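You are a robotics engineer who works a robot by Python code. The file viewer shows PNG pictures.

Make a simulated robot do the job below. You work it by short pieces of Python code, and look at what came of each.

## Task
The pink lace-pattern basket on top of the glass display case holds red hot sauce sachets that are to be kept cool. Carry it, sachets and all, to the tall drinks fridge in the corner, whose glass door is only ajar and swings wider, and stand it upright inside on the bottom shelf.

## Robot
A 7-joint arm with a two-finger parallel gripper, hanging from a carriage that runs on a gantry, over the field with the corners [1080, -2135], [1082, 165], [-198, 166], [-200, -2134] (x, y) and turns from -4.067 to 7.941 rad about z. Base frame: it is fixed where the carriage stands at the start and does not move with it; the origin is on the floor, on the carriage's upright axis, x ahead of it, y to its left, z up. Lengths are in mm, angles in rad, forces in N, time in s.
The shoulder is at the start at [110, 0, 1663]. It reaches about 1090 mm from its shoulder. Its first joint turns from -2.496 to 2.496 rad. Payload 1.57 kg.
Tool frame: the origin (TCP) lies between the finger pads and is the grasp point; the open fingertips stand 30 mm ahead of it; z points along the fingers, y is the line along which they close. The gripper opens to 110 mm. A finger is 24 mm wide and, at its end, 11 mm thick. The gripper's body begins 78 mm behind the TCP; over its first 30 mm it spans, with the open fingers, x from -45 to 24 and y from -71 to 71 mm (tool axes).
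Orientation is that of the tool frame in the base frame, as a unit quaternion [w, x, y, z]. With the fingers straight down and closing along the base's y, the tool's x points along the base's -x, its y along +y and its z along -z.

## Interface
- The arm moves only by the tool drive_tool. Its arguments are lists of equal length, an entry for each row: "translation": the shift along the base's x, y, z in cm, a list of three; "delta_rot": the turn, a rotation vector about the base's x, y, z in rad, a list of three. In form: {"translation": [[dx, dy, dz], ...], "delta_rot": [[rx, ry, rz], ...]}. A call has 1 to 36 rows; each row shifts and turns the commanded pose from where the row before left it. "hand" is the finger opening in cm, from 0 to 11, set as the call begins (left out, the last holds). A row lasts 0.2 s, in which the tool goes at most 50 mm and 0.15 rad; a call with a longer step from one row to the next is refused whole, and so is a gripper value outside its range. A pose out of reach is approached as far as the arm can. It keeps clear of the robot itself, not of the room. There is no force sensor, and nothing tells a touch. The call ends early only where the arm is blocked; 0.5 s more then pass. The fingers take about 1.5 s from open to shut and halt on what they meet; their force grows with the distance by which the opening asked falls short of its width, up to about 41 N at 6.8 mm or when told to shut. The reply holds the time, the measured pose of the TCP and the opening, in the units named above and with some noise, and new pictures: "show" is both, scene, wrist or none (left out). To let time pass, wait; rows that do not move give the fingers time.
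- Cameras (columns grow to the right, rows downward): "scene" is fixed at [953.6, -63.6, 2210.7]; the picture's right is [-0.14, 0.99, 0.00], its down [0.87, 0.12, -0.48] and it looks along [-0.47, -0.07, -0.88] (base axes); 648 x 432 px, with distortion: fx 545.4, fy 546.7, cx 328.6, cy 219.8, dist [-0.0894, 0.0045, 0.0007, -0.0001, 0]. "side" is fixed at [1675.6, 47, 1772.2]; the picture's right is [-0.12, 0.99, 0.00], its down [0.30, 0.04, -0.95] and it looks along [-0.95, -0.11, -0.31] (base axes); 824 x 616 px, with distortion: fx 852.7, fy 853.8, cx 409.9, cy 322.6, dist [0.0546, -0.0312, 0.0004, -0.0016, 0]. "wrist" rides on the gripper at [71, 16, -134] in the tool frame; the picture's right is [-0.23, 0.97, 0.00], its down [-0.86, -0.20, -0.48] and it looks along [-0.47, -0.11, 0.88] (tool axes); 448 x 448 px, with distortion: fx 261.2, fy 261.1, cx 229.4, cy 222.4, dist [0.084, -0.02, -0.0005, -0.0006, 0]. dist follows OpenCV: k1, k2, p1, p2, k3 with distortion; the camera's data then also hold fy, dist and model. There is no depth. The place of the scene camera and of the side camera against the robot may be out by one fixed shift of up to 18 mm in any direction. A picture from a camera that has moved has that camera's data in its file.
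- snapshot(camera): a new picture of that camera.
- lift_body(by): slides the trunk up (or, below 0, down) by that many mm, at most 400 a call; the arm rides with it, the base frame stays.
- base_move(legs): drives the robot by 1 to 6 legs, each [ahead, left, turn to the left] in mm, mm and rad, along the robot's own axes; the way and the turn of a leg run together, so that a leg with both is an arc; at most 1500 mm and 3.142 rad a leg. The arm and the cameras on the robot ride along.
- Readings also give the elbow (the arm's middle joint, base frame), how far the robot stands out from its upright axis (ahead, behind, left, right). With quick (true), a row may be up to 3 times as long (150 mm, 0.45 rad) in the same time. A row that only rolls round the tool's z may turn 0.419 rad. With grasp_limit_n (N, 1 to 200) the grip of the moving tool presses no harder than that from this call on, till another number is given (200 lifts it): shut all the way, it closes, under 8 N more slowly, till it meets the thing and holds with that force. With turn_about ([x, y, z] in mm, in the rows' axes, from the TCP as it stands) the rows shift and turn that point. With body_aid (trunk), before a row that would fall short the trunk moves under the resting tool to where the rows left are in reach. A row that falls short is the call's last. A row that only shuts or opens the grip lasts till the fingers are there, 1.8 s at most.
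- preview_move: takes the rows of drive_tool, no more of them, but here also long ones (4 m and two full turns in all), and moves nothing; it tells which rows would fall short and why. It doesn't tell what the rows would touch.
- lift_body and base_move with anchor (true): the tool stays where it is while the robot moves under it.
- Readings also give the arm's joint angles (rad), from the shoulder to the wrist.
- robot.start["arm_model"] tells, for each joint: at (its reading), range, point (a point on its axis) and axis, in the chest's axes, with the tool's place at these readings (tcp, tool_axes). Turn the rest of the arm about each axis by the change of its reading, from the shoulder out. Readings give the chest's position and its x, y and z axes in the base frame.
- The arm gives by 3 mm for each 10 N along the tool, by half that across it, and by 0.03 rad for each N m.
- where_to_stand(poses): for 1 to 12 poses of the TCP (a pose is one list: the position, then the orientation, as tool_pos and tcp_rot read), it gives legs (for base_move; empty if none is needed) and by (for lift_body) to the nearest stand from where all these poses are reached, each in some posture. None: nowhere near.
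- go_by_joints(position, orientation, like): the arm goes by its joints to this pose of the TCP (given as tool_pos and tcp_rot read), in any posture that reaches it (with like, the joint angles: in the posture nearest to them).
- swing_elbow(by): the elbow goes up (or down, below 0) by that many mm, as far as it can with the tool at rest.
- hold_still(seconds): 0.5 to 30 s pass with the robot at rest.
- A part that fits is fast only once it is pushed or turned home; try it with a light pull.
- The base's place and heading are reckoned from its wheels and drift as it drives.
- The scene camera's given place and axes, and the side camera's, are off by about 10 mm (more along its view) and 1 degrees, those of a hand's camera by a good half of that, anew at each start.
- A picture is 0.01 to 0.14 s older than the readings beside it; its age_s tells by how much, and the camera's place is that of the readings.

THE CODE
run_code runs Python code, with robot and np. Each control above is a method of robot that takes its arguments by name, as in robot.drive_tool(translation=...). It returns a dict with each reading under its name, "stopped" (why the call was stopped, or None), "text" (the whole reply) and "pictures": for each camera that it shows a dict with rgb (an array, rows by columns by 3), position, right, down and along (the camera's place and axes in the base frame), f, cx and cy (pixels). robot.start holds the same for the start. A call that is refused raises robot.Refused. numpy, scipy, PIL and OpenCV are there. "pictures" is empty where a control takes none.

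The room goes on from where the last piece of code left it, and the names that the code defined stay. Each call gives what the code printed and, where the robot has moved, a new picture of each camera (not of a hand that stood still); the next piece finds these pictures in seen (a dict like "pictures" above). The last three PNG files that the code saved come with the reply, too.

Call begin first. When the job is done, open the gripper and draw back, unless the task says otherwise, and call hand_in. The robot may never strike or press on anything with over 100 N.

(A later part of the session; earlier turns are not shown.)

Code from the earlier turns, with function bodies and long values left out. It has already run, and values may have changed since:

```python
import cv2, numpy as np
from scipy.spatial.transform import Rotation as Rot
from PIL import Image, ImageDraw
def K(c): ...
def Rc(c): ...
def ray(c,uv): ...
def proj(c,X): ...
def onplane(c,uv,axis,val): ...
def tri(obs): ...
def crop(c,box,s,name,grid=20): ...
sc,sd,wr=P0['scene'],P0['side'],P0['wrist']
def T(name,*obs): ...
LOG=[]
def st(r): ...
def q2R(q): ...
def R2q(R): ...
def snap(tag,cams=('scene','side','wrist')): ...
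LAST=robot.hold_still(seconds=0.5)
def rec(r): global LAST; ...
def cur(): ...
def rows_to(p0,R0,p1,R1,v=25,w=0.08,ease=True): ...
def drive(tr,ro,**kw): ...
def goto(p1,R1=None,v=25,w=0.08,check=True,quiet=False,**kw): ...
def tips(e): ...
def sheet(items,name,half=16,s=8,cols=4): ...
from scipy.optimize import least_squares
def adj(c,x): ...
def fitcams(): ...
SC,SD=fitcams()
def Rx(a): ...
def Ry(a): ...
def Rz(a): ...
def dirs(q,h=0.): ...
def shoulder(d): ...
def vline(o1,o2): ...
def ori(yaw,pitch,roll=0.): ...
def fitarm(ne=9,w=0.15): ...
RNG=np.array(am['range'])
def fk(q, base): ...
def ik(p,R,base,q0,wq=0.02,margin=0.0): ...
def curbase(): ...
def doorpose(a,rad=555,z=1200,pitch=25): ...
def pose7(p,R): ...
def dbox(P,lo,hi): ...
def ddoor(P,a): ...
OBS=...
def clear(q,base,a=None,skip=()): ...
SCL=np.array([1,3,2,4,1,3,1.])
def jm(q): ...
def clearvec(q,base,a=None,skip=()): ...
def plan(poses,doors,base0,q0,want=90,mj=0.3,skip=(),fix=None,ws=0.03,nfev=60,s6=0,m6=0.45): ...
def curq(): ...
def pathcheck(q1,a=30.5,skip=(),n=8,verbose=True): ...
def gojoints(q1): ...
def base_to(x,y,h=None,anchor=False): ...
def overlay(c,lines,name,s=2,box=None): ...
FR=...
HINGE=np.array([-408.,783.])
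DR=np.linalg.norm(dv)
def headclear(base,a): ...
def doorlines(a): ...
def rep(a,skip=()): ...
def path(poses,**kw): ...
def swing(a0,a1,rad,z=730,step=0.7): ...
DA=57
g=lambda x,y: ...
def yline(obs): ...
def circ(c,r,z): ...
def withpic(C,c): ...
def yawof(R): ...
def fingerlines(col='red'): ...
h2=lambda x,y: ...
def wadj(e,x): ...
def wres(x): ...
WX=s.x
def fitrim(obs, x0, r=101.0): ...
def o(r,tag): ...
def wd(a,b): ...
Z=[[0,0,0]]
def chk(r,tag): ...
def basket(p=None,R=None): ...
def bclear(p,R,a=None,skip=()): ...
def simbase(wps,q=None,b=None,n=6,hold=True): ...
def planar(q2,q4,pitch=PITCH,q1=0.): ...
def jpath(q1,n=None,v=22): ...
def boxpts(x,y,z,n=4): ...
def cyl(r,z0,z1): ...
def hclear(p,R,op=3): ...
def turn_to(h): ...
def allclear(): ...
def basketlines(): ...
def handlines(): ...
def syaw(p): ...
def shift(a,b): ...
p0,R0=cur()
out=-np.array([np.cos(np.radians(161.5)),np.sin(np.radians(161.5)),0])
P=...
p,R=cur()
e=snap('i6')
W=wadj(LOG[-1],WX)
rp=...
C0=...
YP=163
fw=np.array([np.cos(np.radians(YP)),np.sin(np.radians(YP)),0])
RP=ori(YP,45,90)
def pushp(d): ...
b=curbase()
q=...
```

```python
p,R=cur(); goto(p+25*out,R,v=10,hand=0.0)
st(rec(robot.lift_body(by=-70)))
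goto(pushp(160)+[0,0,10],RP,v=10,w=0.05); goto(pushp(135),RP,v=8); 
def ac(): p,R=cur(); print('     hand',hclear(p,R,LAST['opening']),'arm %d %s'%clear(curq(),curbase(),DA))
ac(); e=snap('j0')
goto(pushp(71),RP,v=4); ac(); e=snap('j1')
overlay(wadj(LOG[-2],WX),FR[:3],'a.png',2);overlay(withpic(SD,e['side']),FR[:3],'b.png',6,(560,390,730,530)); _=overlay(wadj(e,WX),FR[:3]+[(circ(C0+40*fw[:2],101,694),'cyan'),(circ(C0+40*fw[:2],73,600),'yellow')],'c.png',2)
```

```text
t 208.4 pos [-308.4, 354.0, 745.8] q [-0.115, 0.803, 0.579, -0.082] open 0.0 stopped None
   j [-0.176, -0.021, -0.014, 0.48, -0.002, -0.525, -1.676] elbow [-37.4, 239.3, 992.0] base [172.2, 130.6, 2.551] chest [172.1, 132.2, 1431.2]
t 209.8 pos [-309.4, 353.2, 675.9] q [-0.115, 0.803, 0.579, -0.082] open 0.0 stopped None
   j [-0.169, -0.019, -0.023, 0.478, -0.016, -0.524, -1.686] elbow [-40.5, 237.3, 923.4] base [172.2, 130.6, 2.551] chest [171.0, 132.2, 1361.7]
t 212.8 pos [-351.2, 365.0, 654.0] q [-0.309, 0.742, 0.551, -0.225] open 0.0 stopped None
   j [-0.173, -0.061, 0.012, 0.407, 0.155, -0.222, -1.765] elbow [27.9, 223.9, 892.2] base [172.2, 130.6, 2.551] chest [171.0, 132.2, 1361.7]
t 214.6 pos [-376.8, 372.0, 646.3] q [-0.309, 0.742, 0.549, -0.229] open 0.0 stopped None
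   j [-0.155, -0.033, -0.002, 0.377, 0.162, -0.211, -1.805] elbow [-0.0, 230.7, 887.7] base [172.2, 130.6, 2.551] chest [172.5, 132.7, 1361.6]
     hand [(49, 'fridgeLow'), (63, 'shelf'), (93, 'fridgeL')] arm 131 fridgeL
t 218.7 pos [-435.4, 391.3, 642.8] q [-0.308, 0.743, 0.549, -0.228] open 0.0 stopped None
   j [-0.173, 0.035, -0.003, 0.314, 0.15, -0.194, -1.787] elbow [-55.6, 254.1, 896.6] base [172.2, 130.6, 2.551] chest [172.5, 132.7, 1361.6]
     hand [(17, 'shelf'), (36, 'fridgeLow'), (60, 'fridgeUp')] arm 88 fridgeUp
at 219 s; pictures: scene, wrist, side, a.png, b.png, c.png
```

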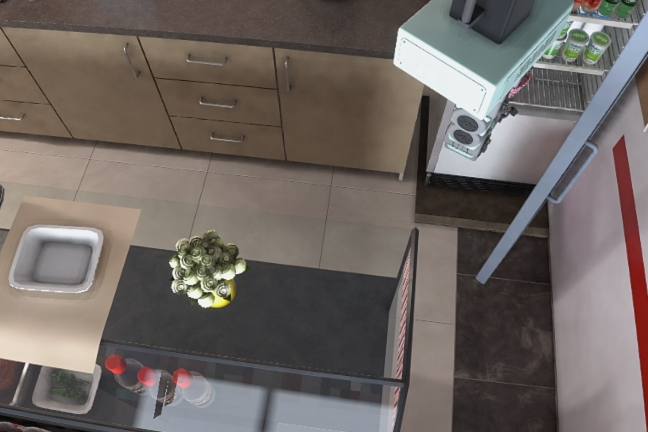

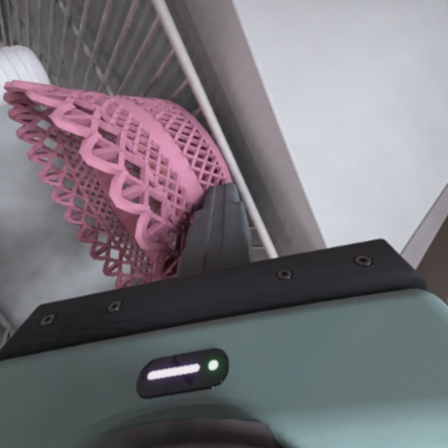

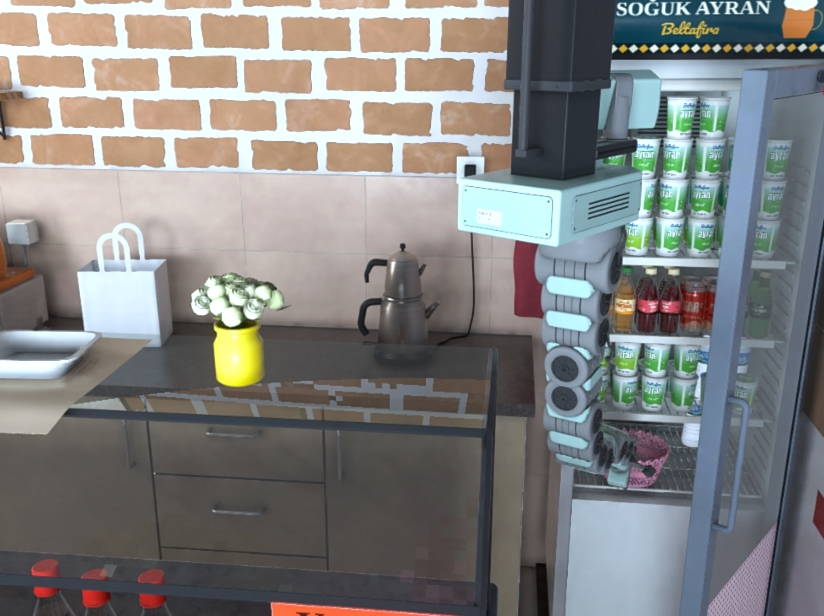

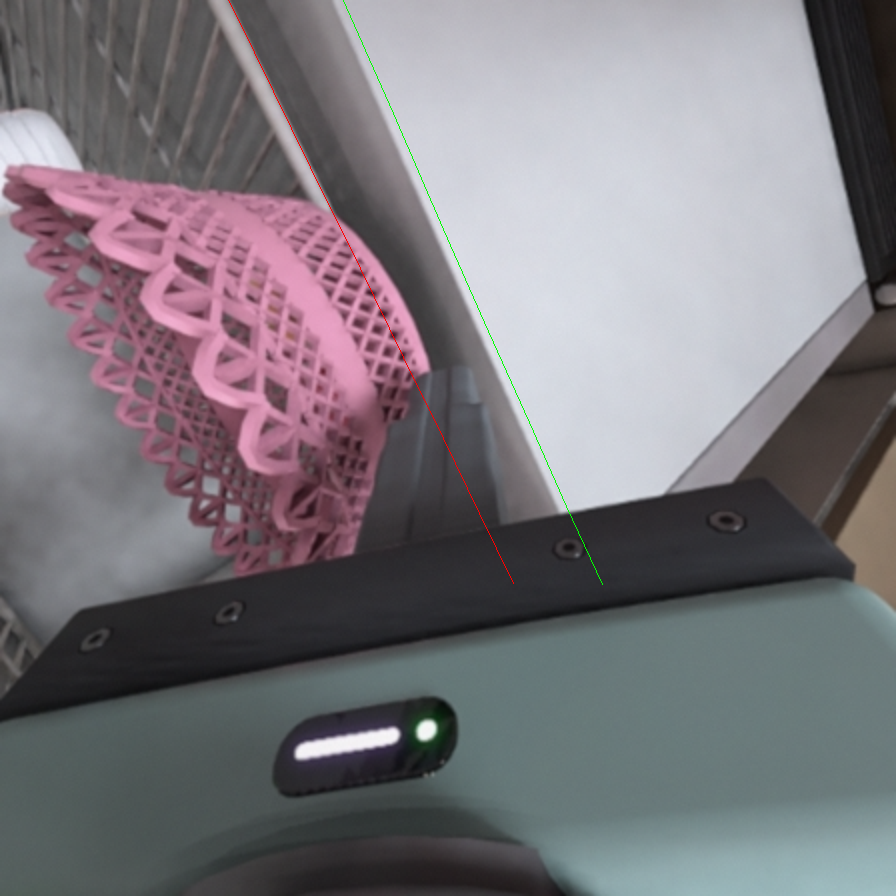

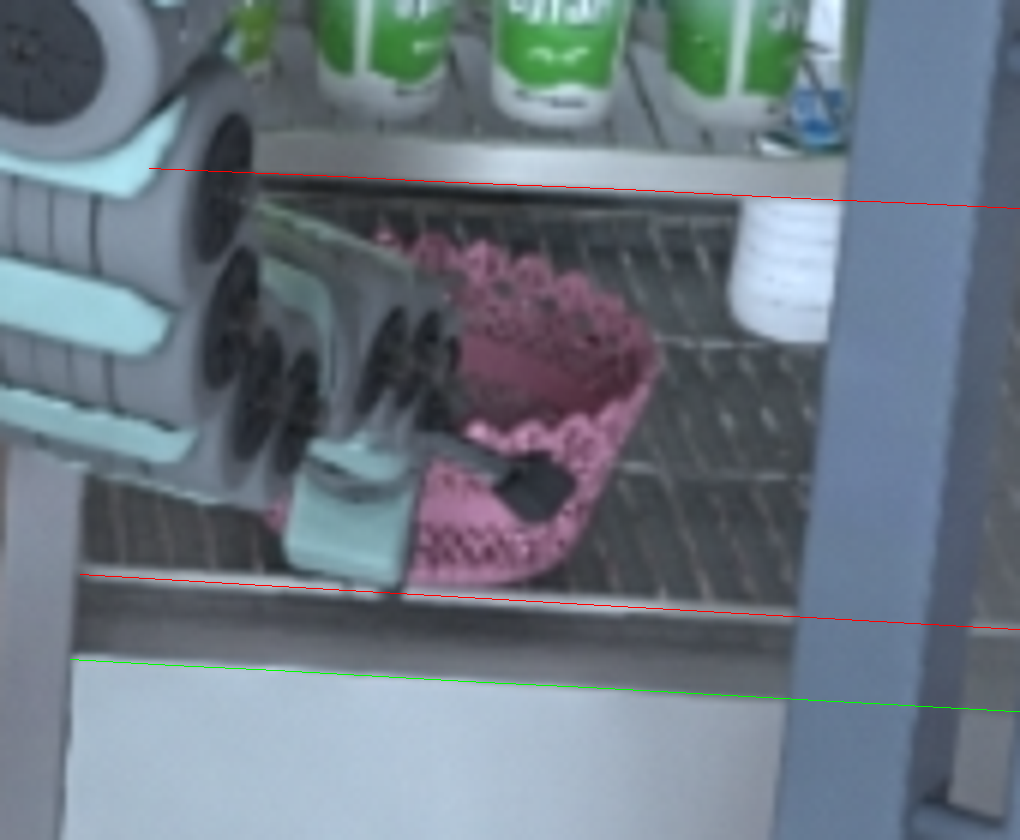

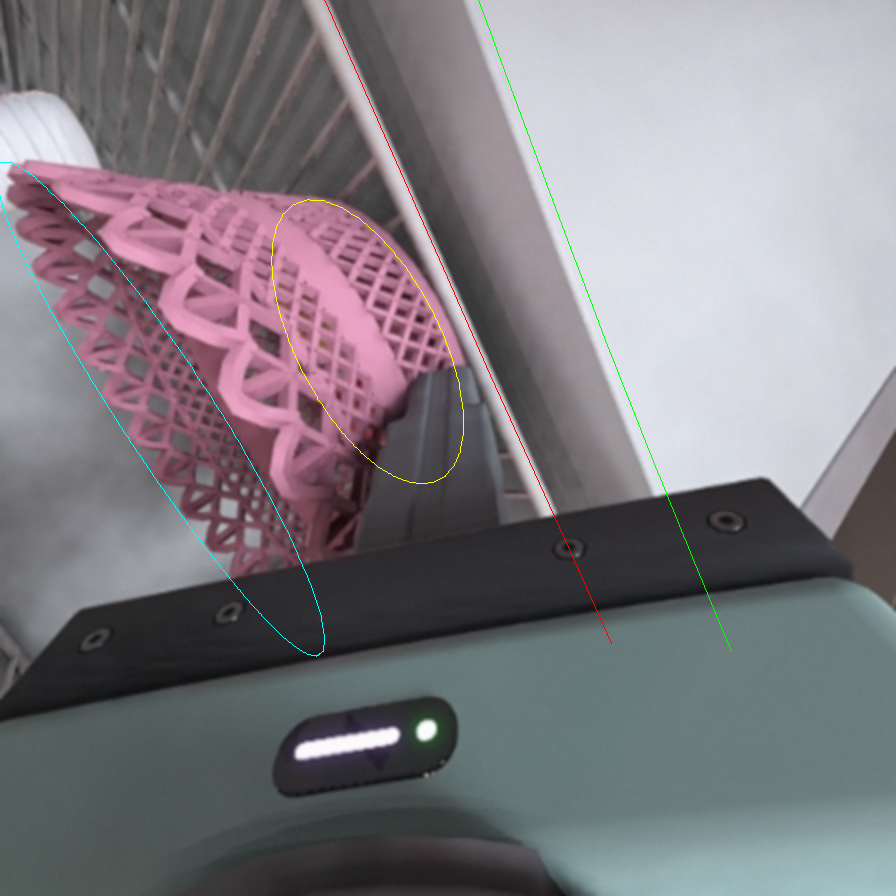

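```python
goto(pushp(10)+[0,0,2],RP,v=4); ac(); e=snap('j2')
goto(pushp(60)+[0,0,8],RP,v=8); goto(pushp(170)+[0,0,25],RP,v=14); ac(); rec(robot.hold_still(seconds=1)); e=snap('j3')
overlay(withpic(SD,e['side']),FR[:3],'b.png',6,(560,390,730,530)); _=overlay(wadj(e,WX),FR[:3]+[(circ(C0+100*fw[:2],101,694),'cyan'),(circ(C0+100*fw[:2],73,600),'yellow')],'c.png',2)
```

```text
t 222.9 pos [-497.1, 412.1, 649.1] q [-0.308, 0.743, 0.549, -0.228] open 0.0 stopped None
   j [-0.188, 0.108, -0.007, 0.241, 0.134, -0.169, -1.768] elbow [-122.3, 276.1, 915.8] base [172.2, 130.6, 2.551] chest [172.4, 132.8, 1361.6]
     hand [(18, 'shelf'), (22, 'fridgeUp'), (42, 'fridgeLow')] arm 27 fridgeUp
t 225.1 pos [-445.7, 393.4, 652.1] q [-0.308, 0.743, 0.549, -0.228] open 0.0 stopped None
   j [-0.192, 0.042, 0.0, 0.316, 0.131, -0.202, -1.751] elbow [-69.8, 255.5, 900.1] base [172.2, 130.6, 2.551] chest [172.5, 132.8, 1361.6]
t 227.8 pos [-343.2, 361.7, 672.7] q [-0.308, 0.744, 0.548, -0.228] open 0.0 stopped None
   j [-0.168, -0.077, 0.016, 0.436, 0.161, -0.246, -1.754] elbow [39.9, 221.8, 896.3] base [172.2, 130.6, 2.551] chest [171.9, 133.2, 1361.4]
     hand [(91, 'fridgeLow'), (105, 'shelf'), (111, 'fridgeL')] arm 156 fridgeL
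at 229 s; pictures: scene, wrist, side, b.png, c.png
```

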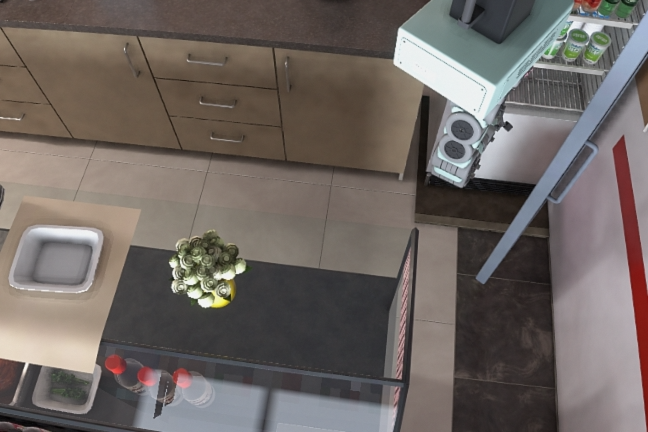

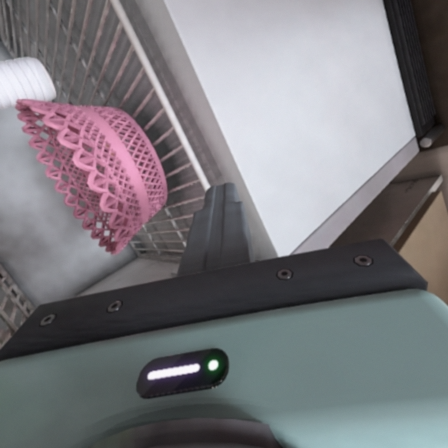

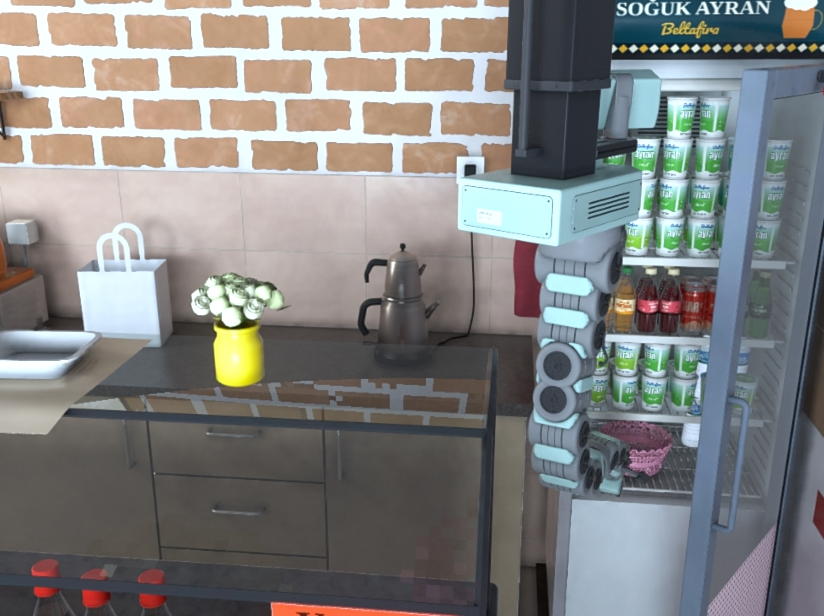

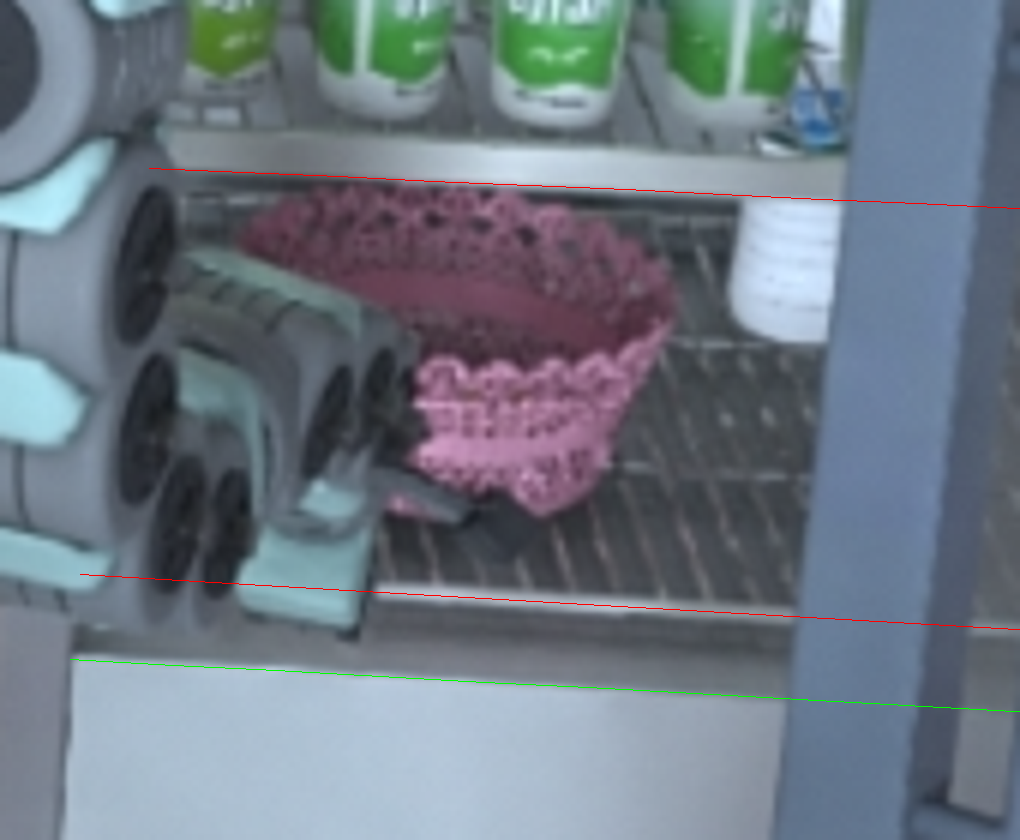

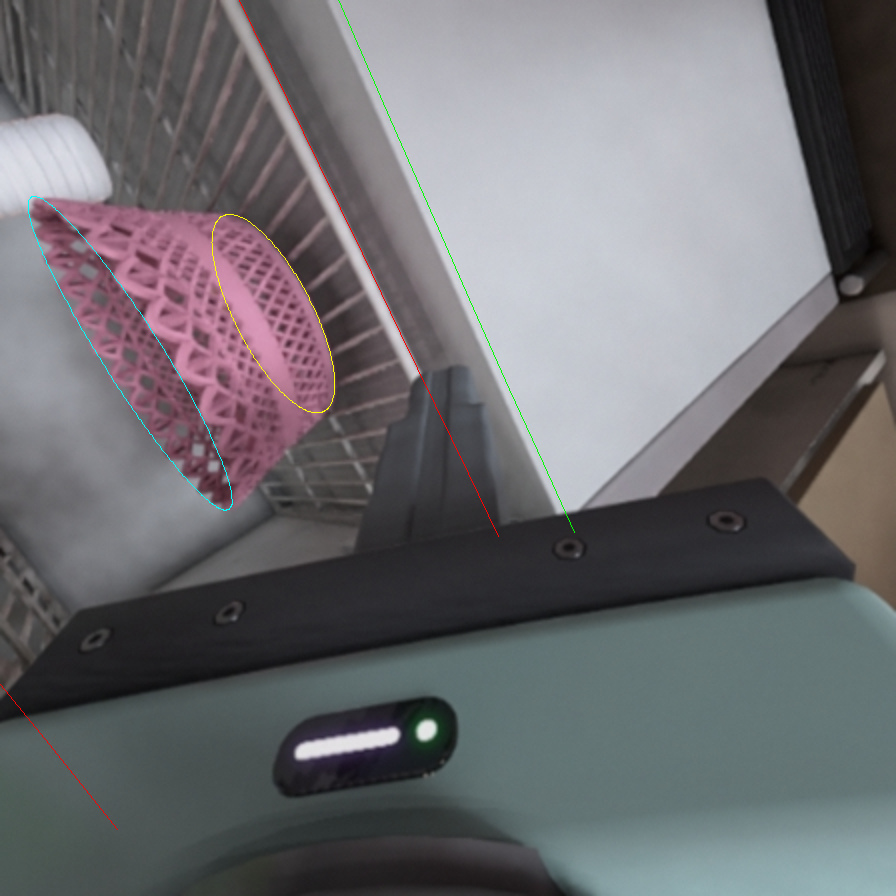

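```python
p,R=cur(); goto(p-40*fw,R,v=12)
st(rec(robot.lift_body(by=190))); ac(); print(headclear(curbase(),DA)); rec(robot.hold_still(seconds=0.5)); e=snap('k0')
im=Image.fromarray(e['wrist']['rgb']); im.resize((1120,1120),Image.BICUBIC).save('a.png')
def dp2(a,rad,yaw,z=730,pitch=28):
    u=np.array([np.sin(np.radians(a)),-np.cos(np.radians(a))]); p=HINGE+rad*u
    return np.array([p[0],p[1],z]),ori(yaw,pitch,180)
def plan2(poses,doors,base0,q0,want=110,mj=0.3,fix=None,ws=0.06,nfev=50,m4=0.7,m6=0.5):
    n=len(poses)
    def res(x):
        base=x[:4]*[100,100,1,100]; Q=x[4:].reshape(n,7); o=[]
        for i,((p,R),a) in enumerate(zip(poses,doors)):
            c,pts=clearvec(Q[i],base,a); Rq=dirs(Q[i],base[2])[1]
            m=np.minimum(Q[i]-RNG[:,0],RNG[:,1]-Q[i])*SCL
            o+=[(pts[-1]-p)/20,Rot.from_matrix(Rq@R.as_matrix().T).as_rotvec()*10,np.maximum(want-c[:11],0)/100,np.maximum(mj-m,0),0.03*Q[i]*[1,0,3,0,1,0,0],[max(m6+3*Q[i][5],0),max(m4-4*Q[i][3],0),max(110-headclear(base,a)[0],0)/100]]
            if i: o.append(ws*(Q[i]-Q[i-1])*SCL)
        return np.concatenate(o)
    lo=np.r_[-1.9,-20,-3,10.7,np.tile(RNG[:,0],n)];hi=np.r_[10,1.55,4,16.5,np.tile(RNG[:,1],n)]
    if fix:
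        for k,v in fix.items(): s_=[100,100,1,100][k]; lo[k]=v/s_-1e-3;hi[k]=v/s_+1e-3
    x0=np.r_[np.array(base0)/[100,100,1,100],np.tile(q0,n)]
    s=least_squares(res,np.clip(x0,lo+1e-4,hi-1e-4),bounds=(lo,hi),max_nfev=nfev)
    base=s.x[:4]*[100,100,1,100]; Q=s.x[4:].reshape(n,7)
    print('cost %.3f'%s.cost,'base',np.round(base,2).tolist())
    for q,(p,R),a in zip(Q,poses,doors):
        pts,Rq=fk(q,base); print('    ',np.round(q,2).tolist(),'e %.1f'%np.linalg.norm(pts[-1]-p),'jm %.2f'%jm(q),'clr %d %s'%clear(q,base,a),headclear(base,a),'elbow',pts[9])
    return base,Q
arc=((57,650,135),(57,570,135),(44,563,128),(30.5,558,120.5))
B2,Q2=plan2([dp2(*t) for t in arc],[t[0] for t in arc],[200,-100,2.0,1350],[0,-0.05,0,0.4,0.3,-0.2,-0.3])
```

```text
t 230.4 pos [-306.4, 350.2, 671.7] q [-0.309, 0.743, 0.548, -0.228] open 0.0 stopped None
   j [-0.154, -0.115, 0.024, 0.461, 0.183, -0.241, -1.765] elbow [75.4, 207.1, 898.6] base [172.2, 130.6, 2.551] chest [172.0, 133.2, 1361.6]
t 233.1 pos [-304.5, 349.5, 860.6] q [-0.308, 0.743, 0.548, -0.229] open 0.0 stopped None
   j [-0.15, -0.115, 0.023, 0.463, 0.187, -0.241, -1.773] elbow [74.3, 210.1, 1084.4] base [172.2, 130.6, 2.551] chest [172.5, 132.7, 1551.1]
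     hand [(114, 'fridgeUp'), (122, 'fridgeL'), (145, 'door')] arm 157 door
(119, 'door')
cost 0.005 base [123.25, -213.14, 1.34, 1310.73]
     [0.59, 0.02, -0.24, 0.37, 0.61, -0.52, -1.57] e 0.0 jm 0.47 clr 109 caselow (214, 'case') elbow [187.6  76.4 882.4]
     [0.33, 0.06, -0.19, 0.34, 0.7, -0.43, -1.44] e 0.0 jm 0.74 clr 91 door (214, 'case') elbow [170.2  95.9 881.1]
     [-0.03, -0.07, -0.18, 0.46, 0.63, -0.36, -1.21] e 0.1 jm 0.73 clr 86 door (214, 'case') elbow [ 91.9 -26.6 864.9]
     [-0.49, -0.12, -0.34, 0.48, 0.18, -0.2, -0.95] e 0.0 jm 0.58 clr 82 door (214, 'case') elbow [  19.6 -118.9  889.4]
at 234 s; pictures: scene, wrist, side, a.png
```

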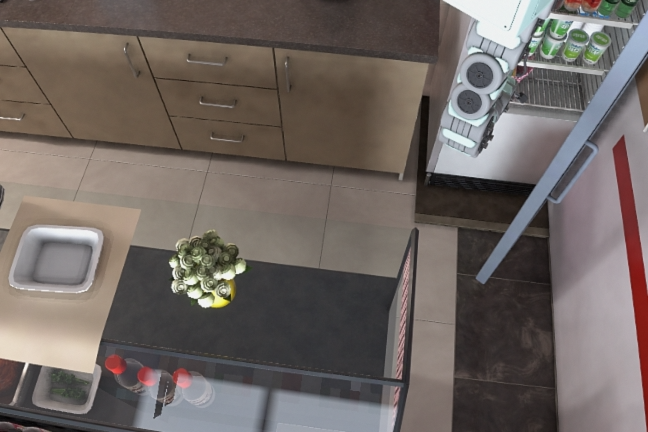

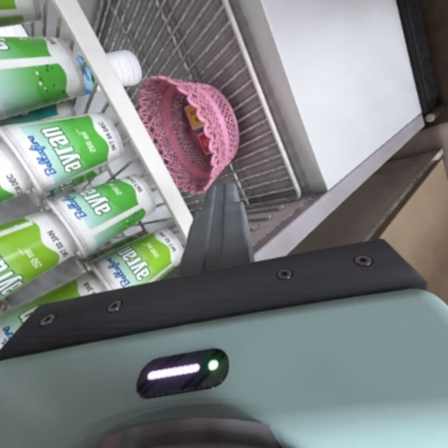

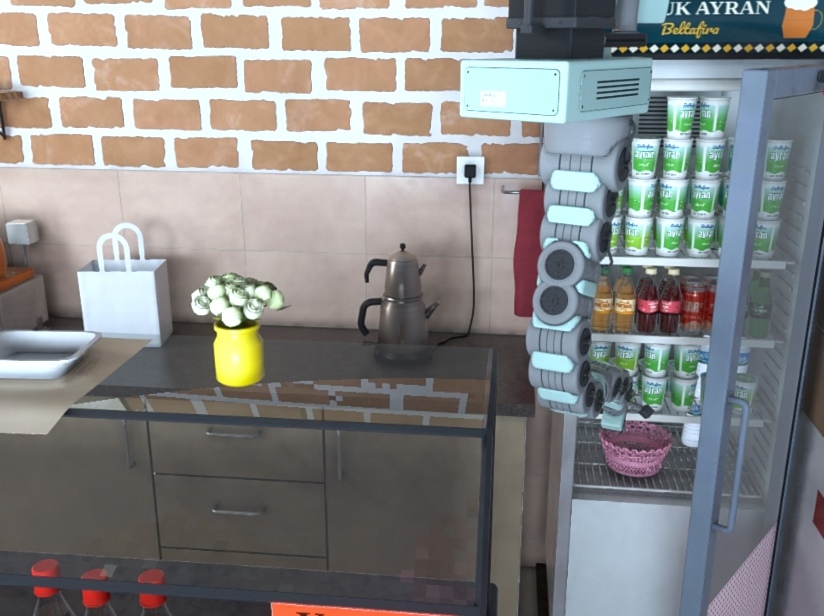

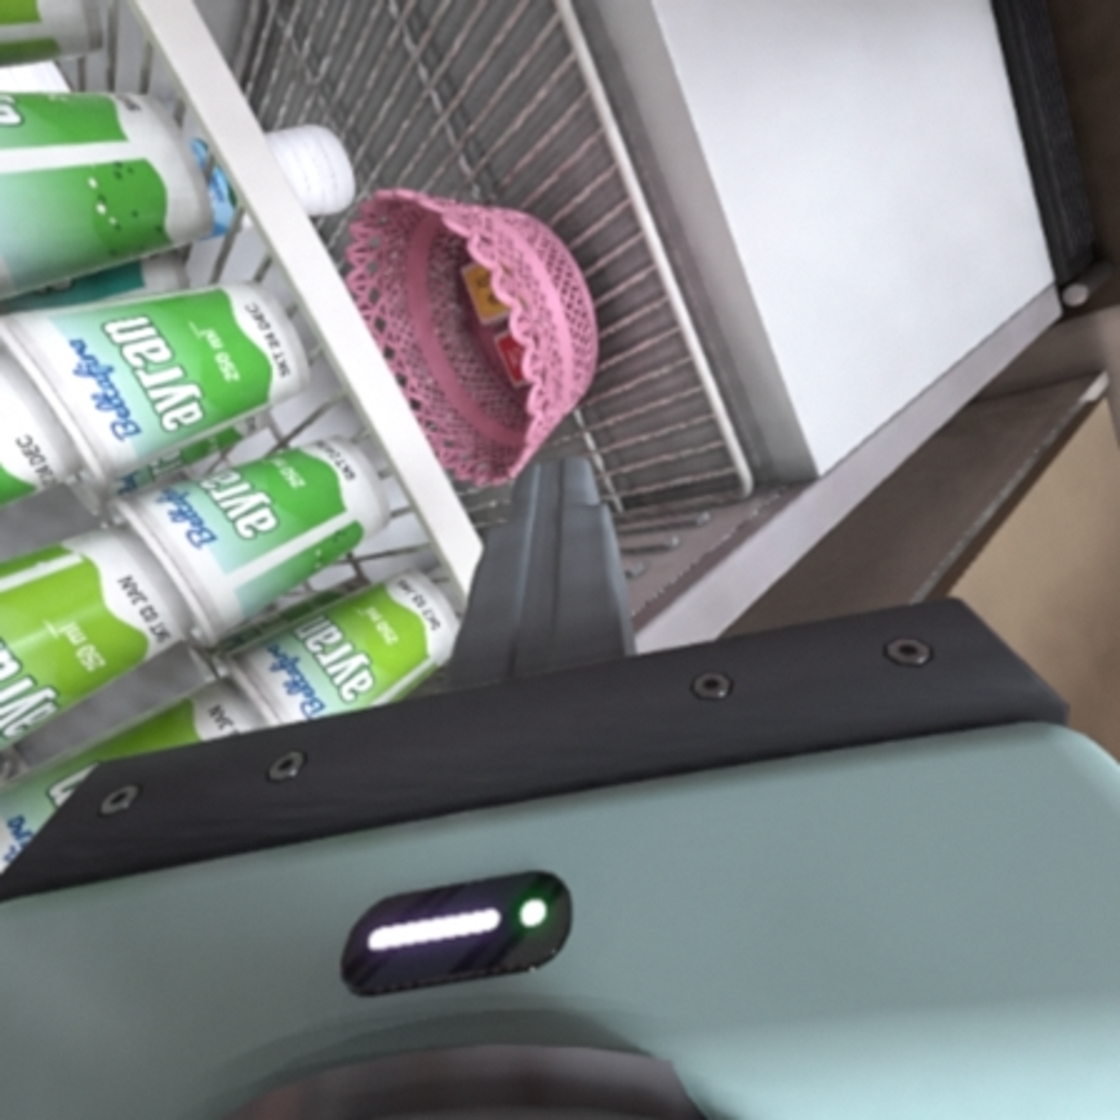

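```python
def simbase2(wps,q=None,b=None,n=6,op=3):
    q=curq() if q is None else q; b=curbase() if b is None else np.array(b,float); worst=1e9
    for w in wps:
        b1=np.array([w[0],w[1],np.radians(w[2]),w[3] if len(w)>3 else b[3]]); res=[]
        for t in np.linspace(0,1,n+1):
            bb=b+(b1-b)*t; pts,Rq=fk(q,bb); R=Rot.from_matrix(Rq)
            res.append((hclear(pts[-1],R,op)[0],(round(clear(q,bb,DA)[0]),clear(q,bb,DA)[1]),headclear(bb,DA)))
        m=[min(r[i] for r in res) for i in range(3)]; worst=min(worst,*[x[0] for x in m]); print(w,'tcp',pts[-1],'min hand/arm/head',m); b=b1
    return worst
route=[(200,-100,146),(200,-100,120),(100,-480,120),(100,-480,77)]
w=simbase2(route)
if w>70:
    base_to(200,-100); turn_to(120); base_to(100,-480); turn_to(77)
    drive(Z,Z,hand=10.5)
    qa,ep,er=ik(*dp2(57,690,135),B2,Q2[0]); print(qa.round(2).tolist(),ep,er)
    print(pathcheck(qa,DA))
```

```text
(200, -100, 146) tcp [-278.5  118.3  861.9] min hand/arm/head [(78, 'counter'), (158, 'door'), (119, 'door')]
(200, -100, 120) tcp [-134.4  305.9  861.9] min hand/arm/head [(82, 'counter'), (200, 'door'), (240, 'door')]
(100, -480, 120) tcp [-234.4  -74.1  861.9] min hand/arm/head [(129, 'counter'), (200, 'door'), (240, 'door')]
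(100, -480, 77) tcp [132.3  44.9 861.9] min hand/arm/head [(129, 'counter'), (217, 'counter'), (366, 'flowers')]
t 235.5 pos [-278.4, 122.2, 860.4] q [-0.309, 0.744, 0.547, -0.228] open 0.0 stopped None
   j [-0.15, -0.115, 0.023, 0.463, 0.185, -0.243, -1.773] elbow [103.9, -19.5, 1085.5] base [199.7, -99.0, 2.548] chest [198.7, -96.9, 1550.5]
t 237.1 pos [-128.9, 312.1, 861.5] q [-0.352, 0.849, 0.364, -0.152] open 0.0 stopped None
   j [-0.15, -0.115, 0.024, 0.463, 0.192, -0.243, -1.773] elbow [144.2, 12.2, 1088.5] base [198.0, -98.6, 2.081] chest [198.8, -96.7, 1550.5]
t 239.6 pos [-220.3, -57.3, 859.7] q [-0.353, 0.851, 0.36, -0.15] open 0.0 stopped None
   j [-0.15, -0.115, 0.023, 0.463, 0.185, -0.243, -1.773] elbow [54.7, -358.9, 1086.4] base [104.9, -466.5, 2.071] chest [107.1, -469.6, 1550.2]
t 241.7 pos [124.6, 56.0, 859.5] q [-0.383, 0.923, 0.043, -0.019] open 0.0 stopped None
   j [-0.15, -0.115, 0.024, 0.463, 0.19, -0.243, -1.773] elbow [138.7, -349.3, 1089.4] base [109.3, -468.4, 1.367] chest [107.2, -469.4, 1550.2]
[0.67, 0.02, -0.21, 0.38, 0.66, -0.55, -1.6] 0.002478492750042115 8.877236450562007e-06
   0.0 [127.2  56.2 861.2] clr 226 caselow tcp clr 282
   0.12 [134.5  56.7 844.7] clr 213 caselow tcp clr 275
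   0.25 [135.1  60.7 836.1] clr 203 caselow tcp clr 274
   0.38 [131.5  69.3 836.2] clr 193 caselow tcp clr 278
   0.5 [126.6  82.5 845.6] clr 181 caselow tcp clr 283
   0.62 [123.   99.5 864.4] clr 168 caselow tcp clr 288
   0.75 [123.  118.2 892. ] clr 157 caselow tcp clr 290
   0.88 [127.7 136.6 927.5] clr 147 caselow tcp clr 288
   1.0 [137.8 152.  969.5] clr 120 case tcp clr 285
120.6089912381218
at 244 s; pictures: scene, wrist, side
```

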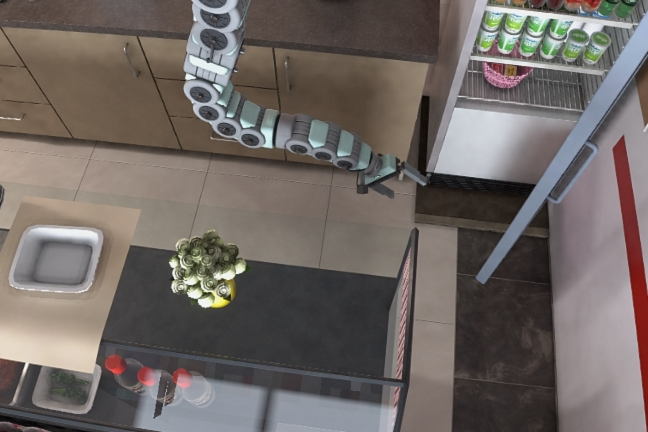

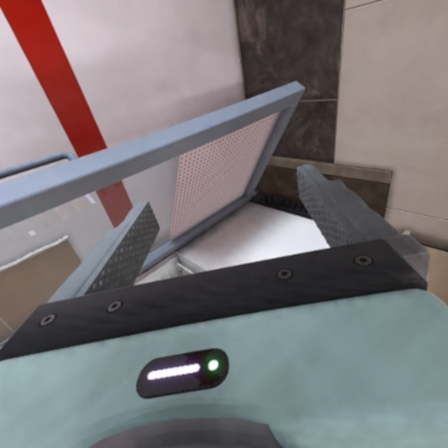

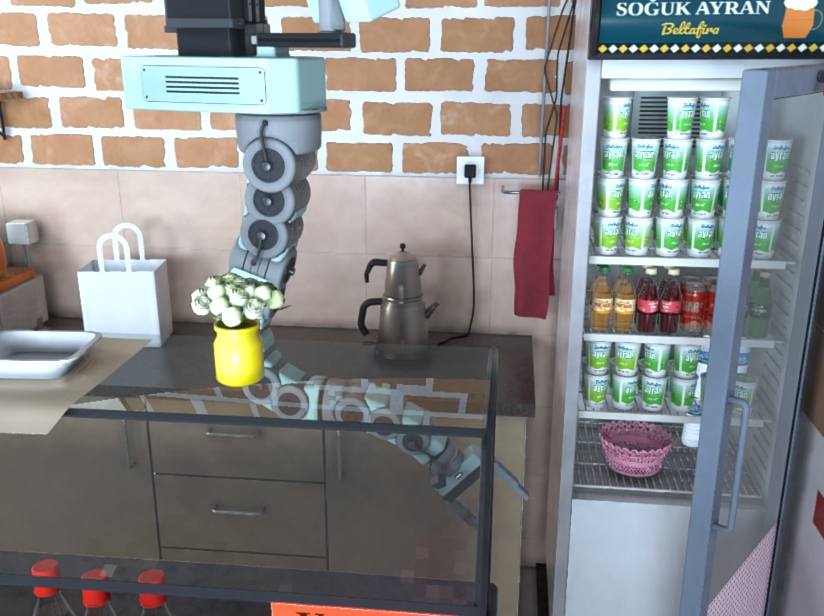

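```python
base_to(30,-470)
gojoints(qa); ac()
st(rec(robot.lift_body(by=float(1311-LAST['chest position'][2])))); ac()
w=simbase2([(30,-320,77),(123,-300,77),(123,-225,77)],op=105)
if w>50:
    base_to(30,-320); base_to(123,-300); base_to(123,-225); ac()
rec(robot.hold_still(seconds=0.5)); e=snap('l0'); print(dp2(57,690,135)[0])
DR0=DR; DR=DR0+12
_=overlay(wadj(e,WX),doorlines(57),'a.png',2)
```

```text
t 244.8 pos [48.6, 54.5, 859.8] q [-0.384, 0.922, 0.044, -0.018] open 105.2 stopped None
   j [-0.15, -0.115, 0.023, 0.463, 0.188, -0.243, -1.773] elbow [62.1, -352.0, 1087.3] base [27.8, -472.8, 1.369] chest [28.2, -470.9, 1550.6]
t 247.3 pos [57.2, 151.2, 969.5] q [-0.193, 0.797, -0.318, -0.476] open 105.2 stopped None
   j [0.634, 0.023, -0.194, 0.382, 0.693, -0.546, -1.576] elbow [104.1, -190.8, 1117.2] base [27.6, -472.8, 1.369] chest [27.9, -471.0, 1551.0]
     hand [(201, 'caselow'), (203, 'case'), (225, 'door')] arm 202 case
t 250.8 pos [57.7, 150.2, 730.9] q [-0.19, 0.796, -0.319, -0.479] open 105.2 stopped None
   j [0.651, 0.021, -0.202, 0.38, 0.677, -0.55, -1.585] elbow [105.1, -190.4, 878.8] base [27.6, -472.8, 1.369] chest [29.3, -469.6, 1312.6]
     hand [(141, 'caselow'), (201, 'case'), (226, 'door')] arm 141 caselow
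(30, -320, 77) tcp [ 71.7 298.2 728.9] min hand/arm/head [(84, 'door'), (132, 'caselow'), (305, 'case')]
(123, -300, 77) tcp [164.7 318.2 728.9] min hand/arm/head [(81, 'caselow'), (46, 'caselow'), (215, 'case')]
(123, -225, 77) tcp [164.7 393.2 728.9] min hand/arm/head [(79, 'door'), (46, 'caselow'), (215, 'case')]
[170.7 407.2 730. ]
at 251 s; pictures: scene, wrist, side, a.png
```

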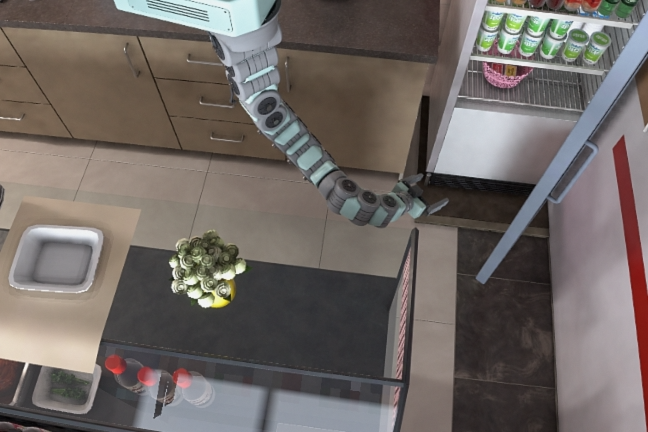

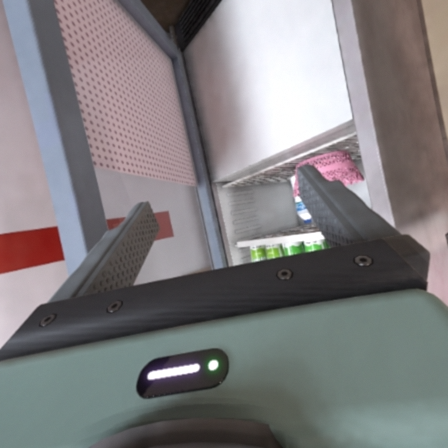

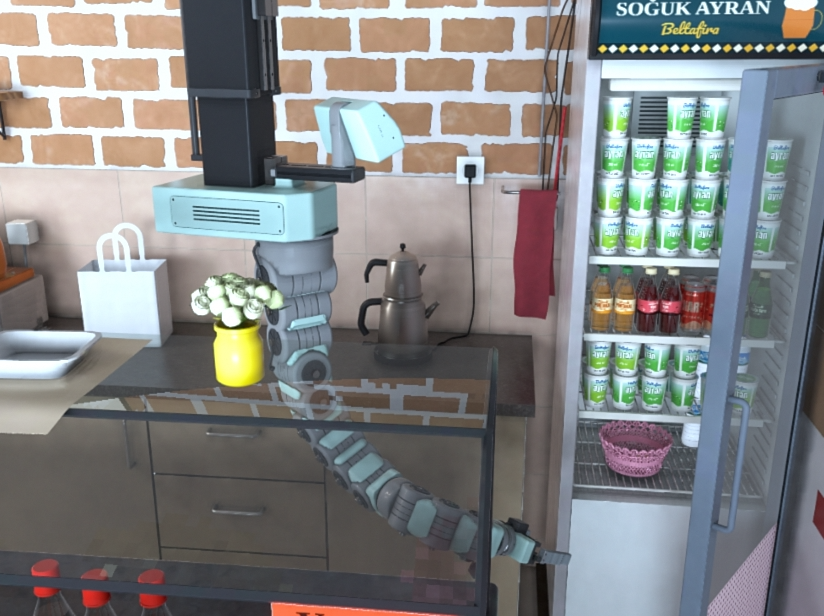

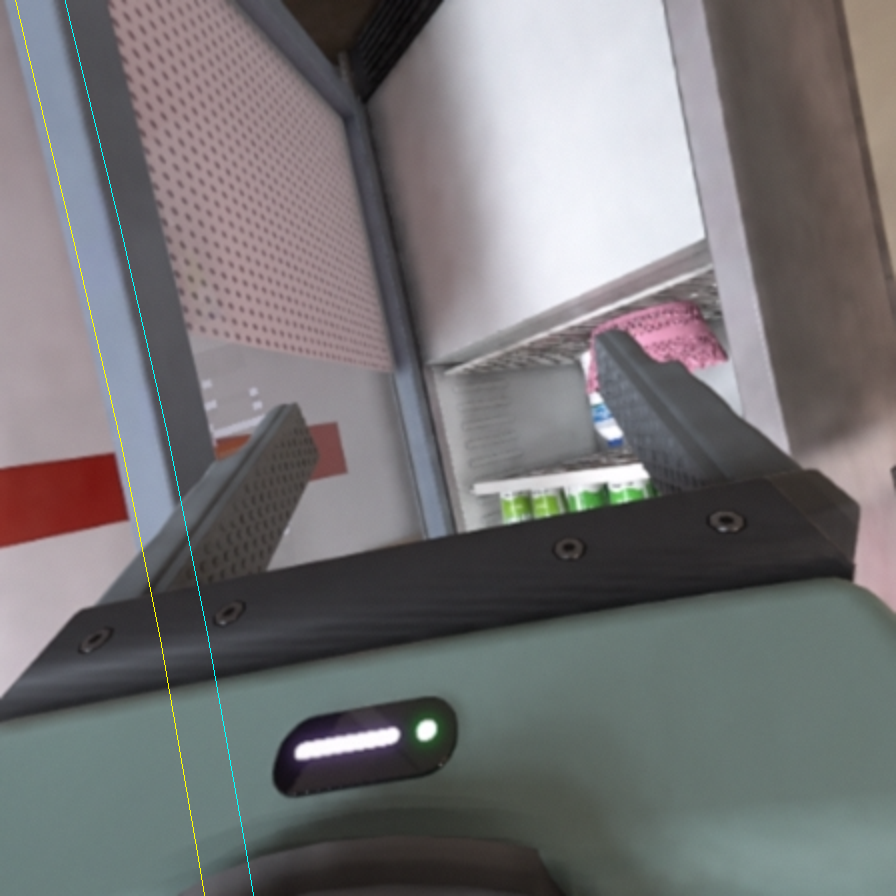

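```python
w=simbase2([(40,-350,78.4),(118,-225,78.4)],op=105)
if w>55:
    base_to(40,-350); base_to(118,-225); ac()
rec(robot.hold_still(seconds=0.5)); e=snap('l1'); print(dp2(57,690,135)[0])
_=overlay(wadj(e,WX),doorlines(57),'a.png',2)
```

```text
(40, -350, 78.4) tcp [ 68.9 271.1 730.9] min hand/arm/head [(108, 'door'), (129, 'caselow'), (300, 'case')]
(118, -225, 78.4) tcp [146.9 396.1 730.9] min hand/arm/head [(70, 'door'), (85, 'caselow'), (224, 'case')]
t 252.9 pos [69.4, 268.5, 728.9] q [-0.19, 0.796, -0.319, -0.479] open 105.2 stopped None
   j [0.651, 0.023, -0.202, 0.38, 0.677, -0.55, -1.585] elbow [117.5, -72.9, 876.1] base [41.9, -350.9, 1.368] chest [39.6, -352.1, 1312.3]
t 254.5 pos [148.2, 397.3, 729.4] q [-0.192, 0.795, -0.321, -0.478] open 105.2 stopped None
   j [0.653, 0.023, -0.202, 0.38, 0.679, -0.55, -1.587] elbow [193.7, 55.7, 876.6] base [115.6, -224.7, 1.363] chest [117.4, -222.5, 1311.9]
     hand [(69, 'door'), (153, 'caselow'), (202, 'case')] arm 83 caselow
[170.7 407.2 730. ]
at 255 s; pictures: scene, wrist, side, a.png
```

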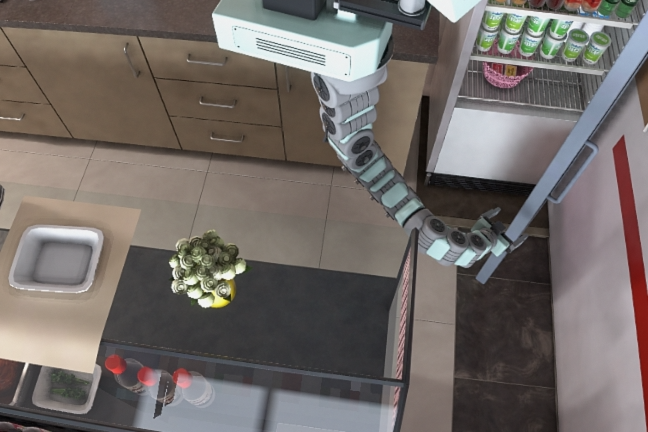

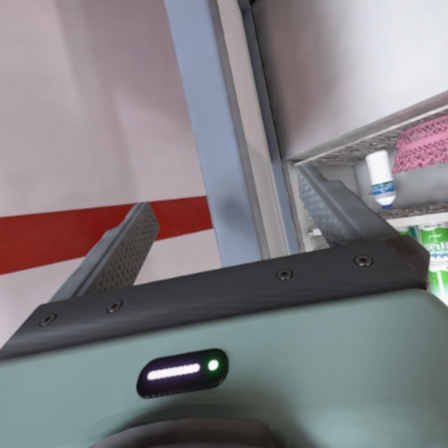

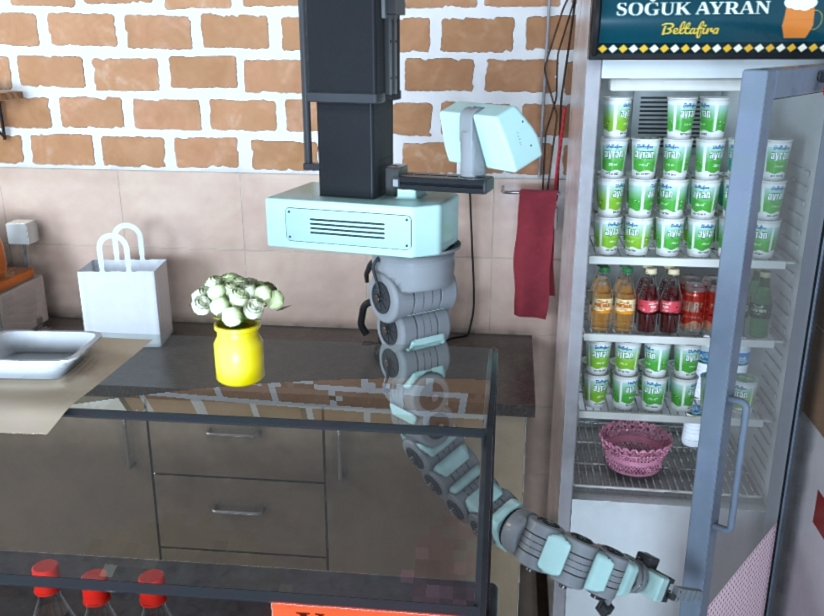

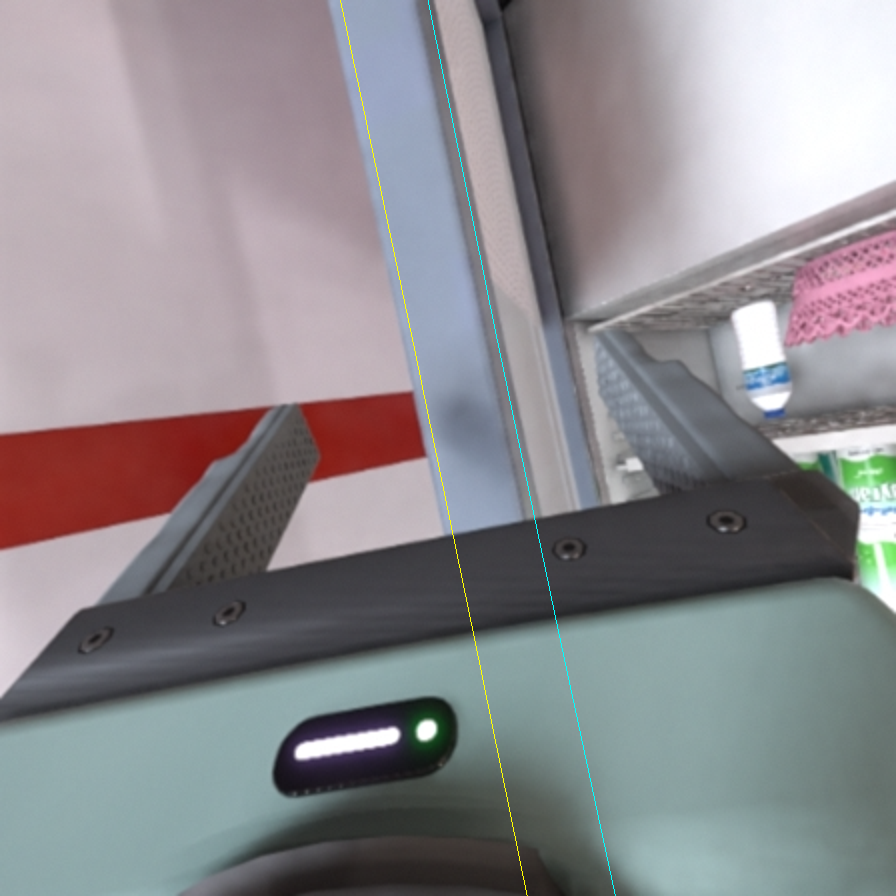

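```python
def ac2(): print('     arm %d %s'%clear(curq(),curbase(),None),'jm %.2f'%jm(curq()))
goto(*dp2(57.2,615,136),v=10); ac2(); goto(*dp2(57.2,570,136),v=8); ac2()
drive(Z,Z,hand=7.0); snap('l2')
def dpa(a): return dp2(a,np.interp(a,[30,57],[558,570]),np.interp(a,[29,57],[119.5,136]))
def swing2(a0,a1,step=0.7):
    n=int(np.ceil(abs(a1-a0)/step))+2; t=np.linspace(0,1,n+1)[1:]; t=0.5*t+0.5*(3*t**2-2*t**3)
    return path([dpa(a0+(a1-a0)*k) for k in t])
a=57.2
for a1 in (50,43):
    swing2(a,a1); a=a1; ac2()
    if clear(curq(),curbase())[0]<45 or curq()[3]<0.1: break
e=snap('l3')
```

```text
t 257.4 pos [109.7, 451.2, 730.5] q [-0.192, 0.795, -0.321, -0.477] open 105.2 stopped None
   j [0.56, 0.054, -0.236, 0.337, 0.618, -0.489, -1.555] elbow [184.6, 89.4, 889.1] base [115.8, -224.2, 1.363] chest [117.6, -222.2, 1311.9]
     arm 135 caselow jm 0.58
t 259.7 pos [71.1, 474.8, 730.1] q [-0.191, 0.795, -0.32, -0.478] open 105.2 stopped None
   j [0.499, 0.066, -0.26, 0.314, 0.578, -0.45, -1.536] elbow [165.5, 111.9, 894.0] base [115.8, -224.2, 1.363] chest [117.6, -222.0, 1311.9]
     arm 174 caselow jm 0.69
t 263.7 pos [24.9, 418.6, 730.9] q [-0.21, 0.784, -0.347, -0.471] open 70.2 stopped None
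   j [0.37, -0.026, -0.293, 0.407, 0.49, -0.452, -1.492] elbow [92.5, 43.4, 884.9] base [115.8, -224.2, 1.363] chest [117.6, -222.1, 1311.9]
     arm 202 caselow jm 0.67
t 266.4 pos [-22.8, 371.9, 730.4] q [-0.227, 0.769, -0.379, -0.462] open 70.2 stopped None
   j [0.218, -0.096, -0.365, 0.457, 0.387, -0.415, -1.501] elbow [33.5, -11.7, 895.3] base [115.8, -224.2, 1.363] chest [117.6, -222.2, 1312.4]
     arm 238 case jm 0.53
at 266 s; pictures: scene, wrist, side
```

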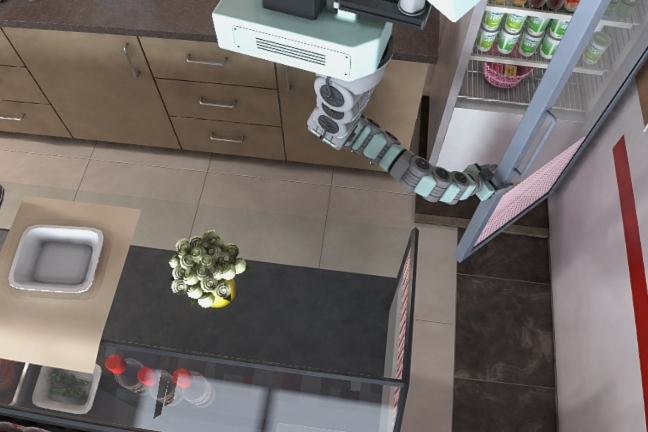

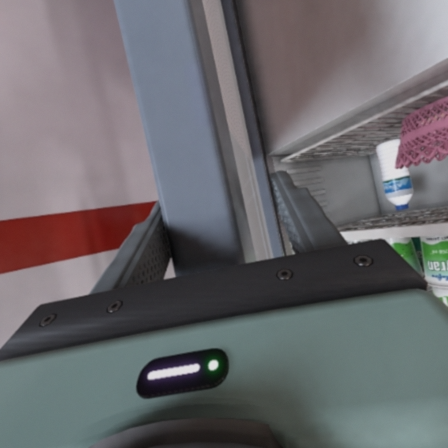

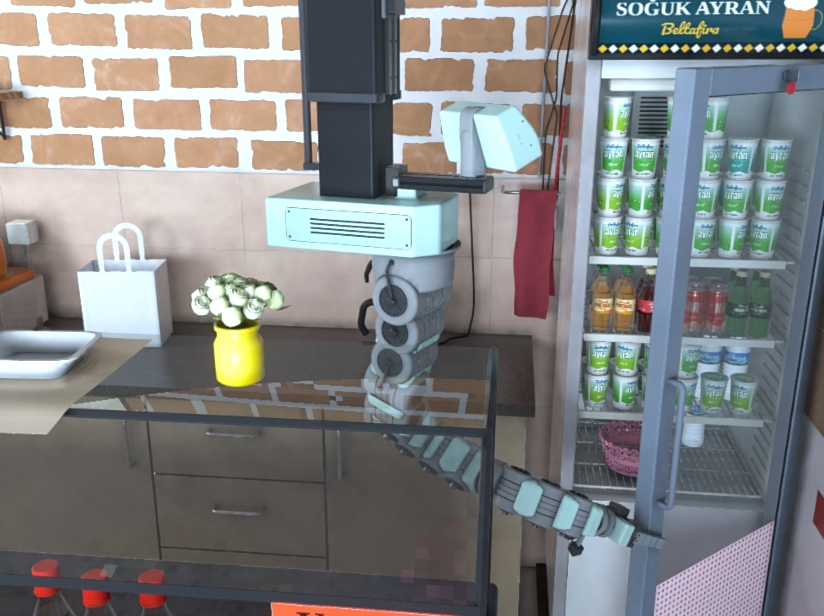

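```python
for a1 in (36,28.6):
    swing2(a,a1); a=a1; ac2()
    if clear(curq(),curbase())[0]<45 or curq()[3]<0.1: break
rec(robot.hold_still(seconds=1)); e=snap('l4')
A=Image.fromarray(sd['rgb']).crop((560,40,824,616)); B=Image.fromarray(e['side']['rgb']).crop((560,40,824,616))
out_=Image.new('RGB',(528,576)); out_.paste(A,(0,0)); out_.paste(B,(264,0)); out_.resize((1056,1152),Image.BICUBIC).save('a.png')
```

```text
t 269.1 pos [-78.2, 329.3, 729.3] q [-0.246, 0.755, -0.403, -0.455] open 70.2 stopped None
   j [0.002, -0.141, -0.447, 0.473, 0.316, -0.339, -1.527] elbow [-15.6, -71.6, 912.7] base [115.8, -224.2, 1.363] chest [117.6, -222.1, 1312.4]
     arm 238 case jm 0.36
t 272.2 pos [-142.7, 294.2, 729.9] q [-0.257, 0.741, -0.431, -0.446] open 70.2 stopped None
   j [-0.272, -0.152, -0.515, 0.461, 0.22, -0.222, -1.436] elbow [-41.8, -115.9, 927.7] base [115.8, -224.2, 1.363] chest [117.5, -221.1, 1310.5]
     arm 238 case jm 0.23
at 273 s; pictures: scene, wrist, side, a.png
```

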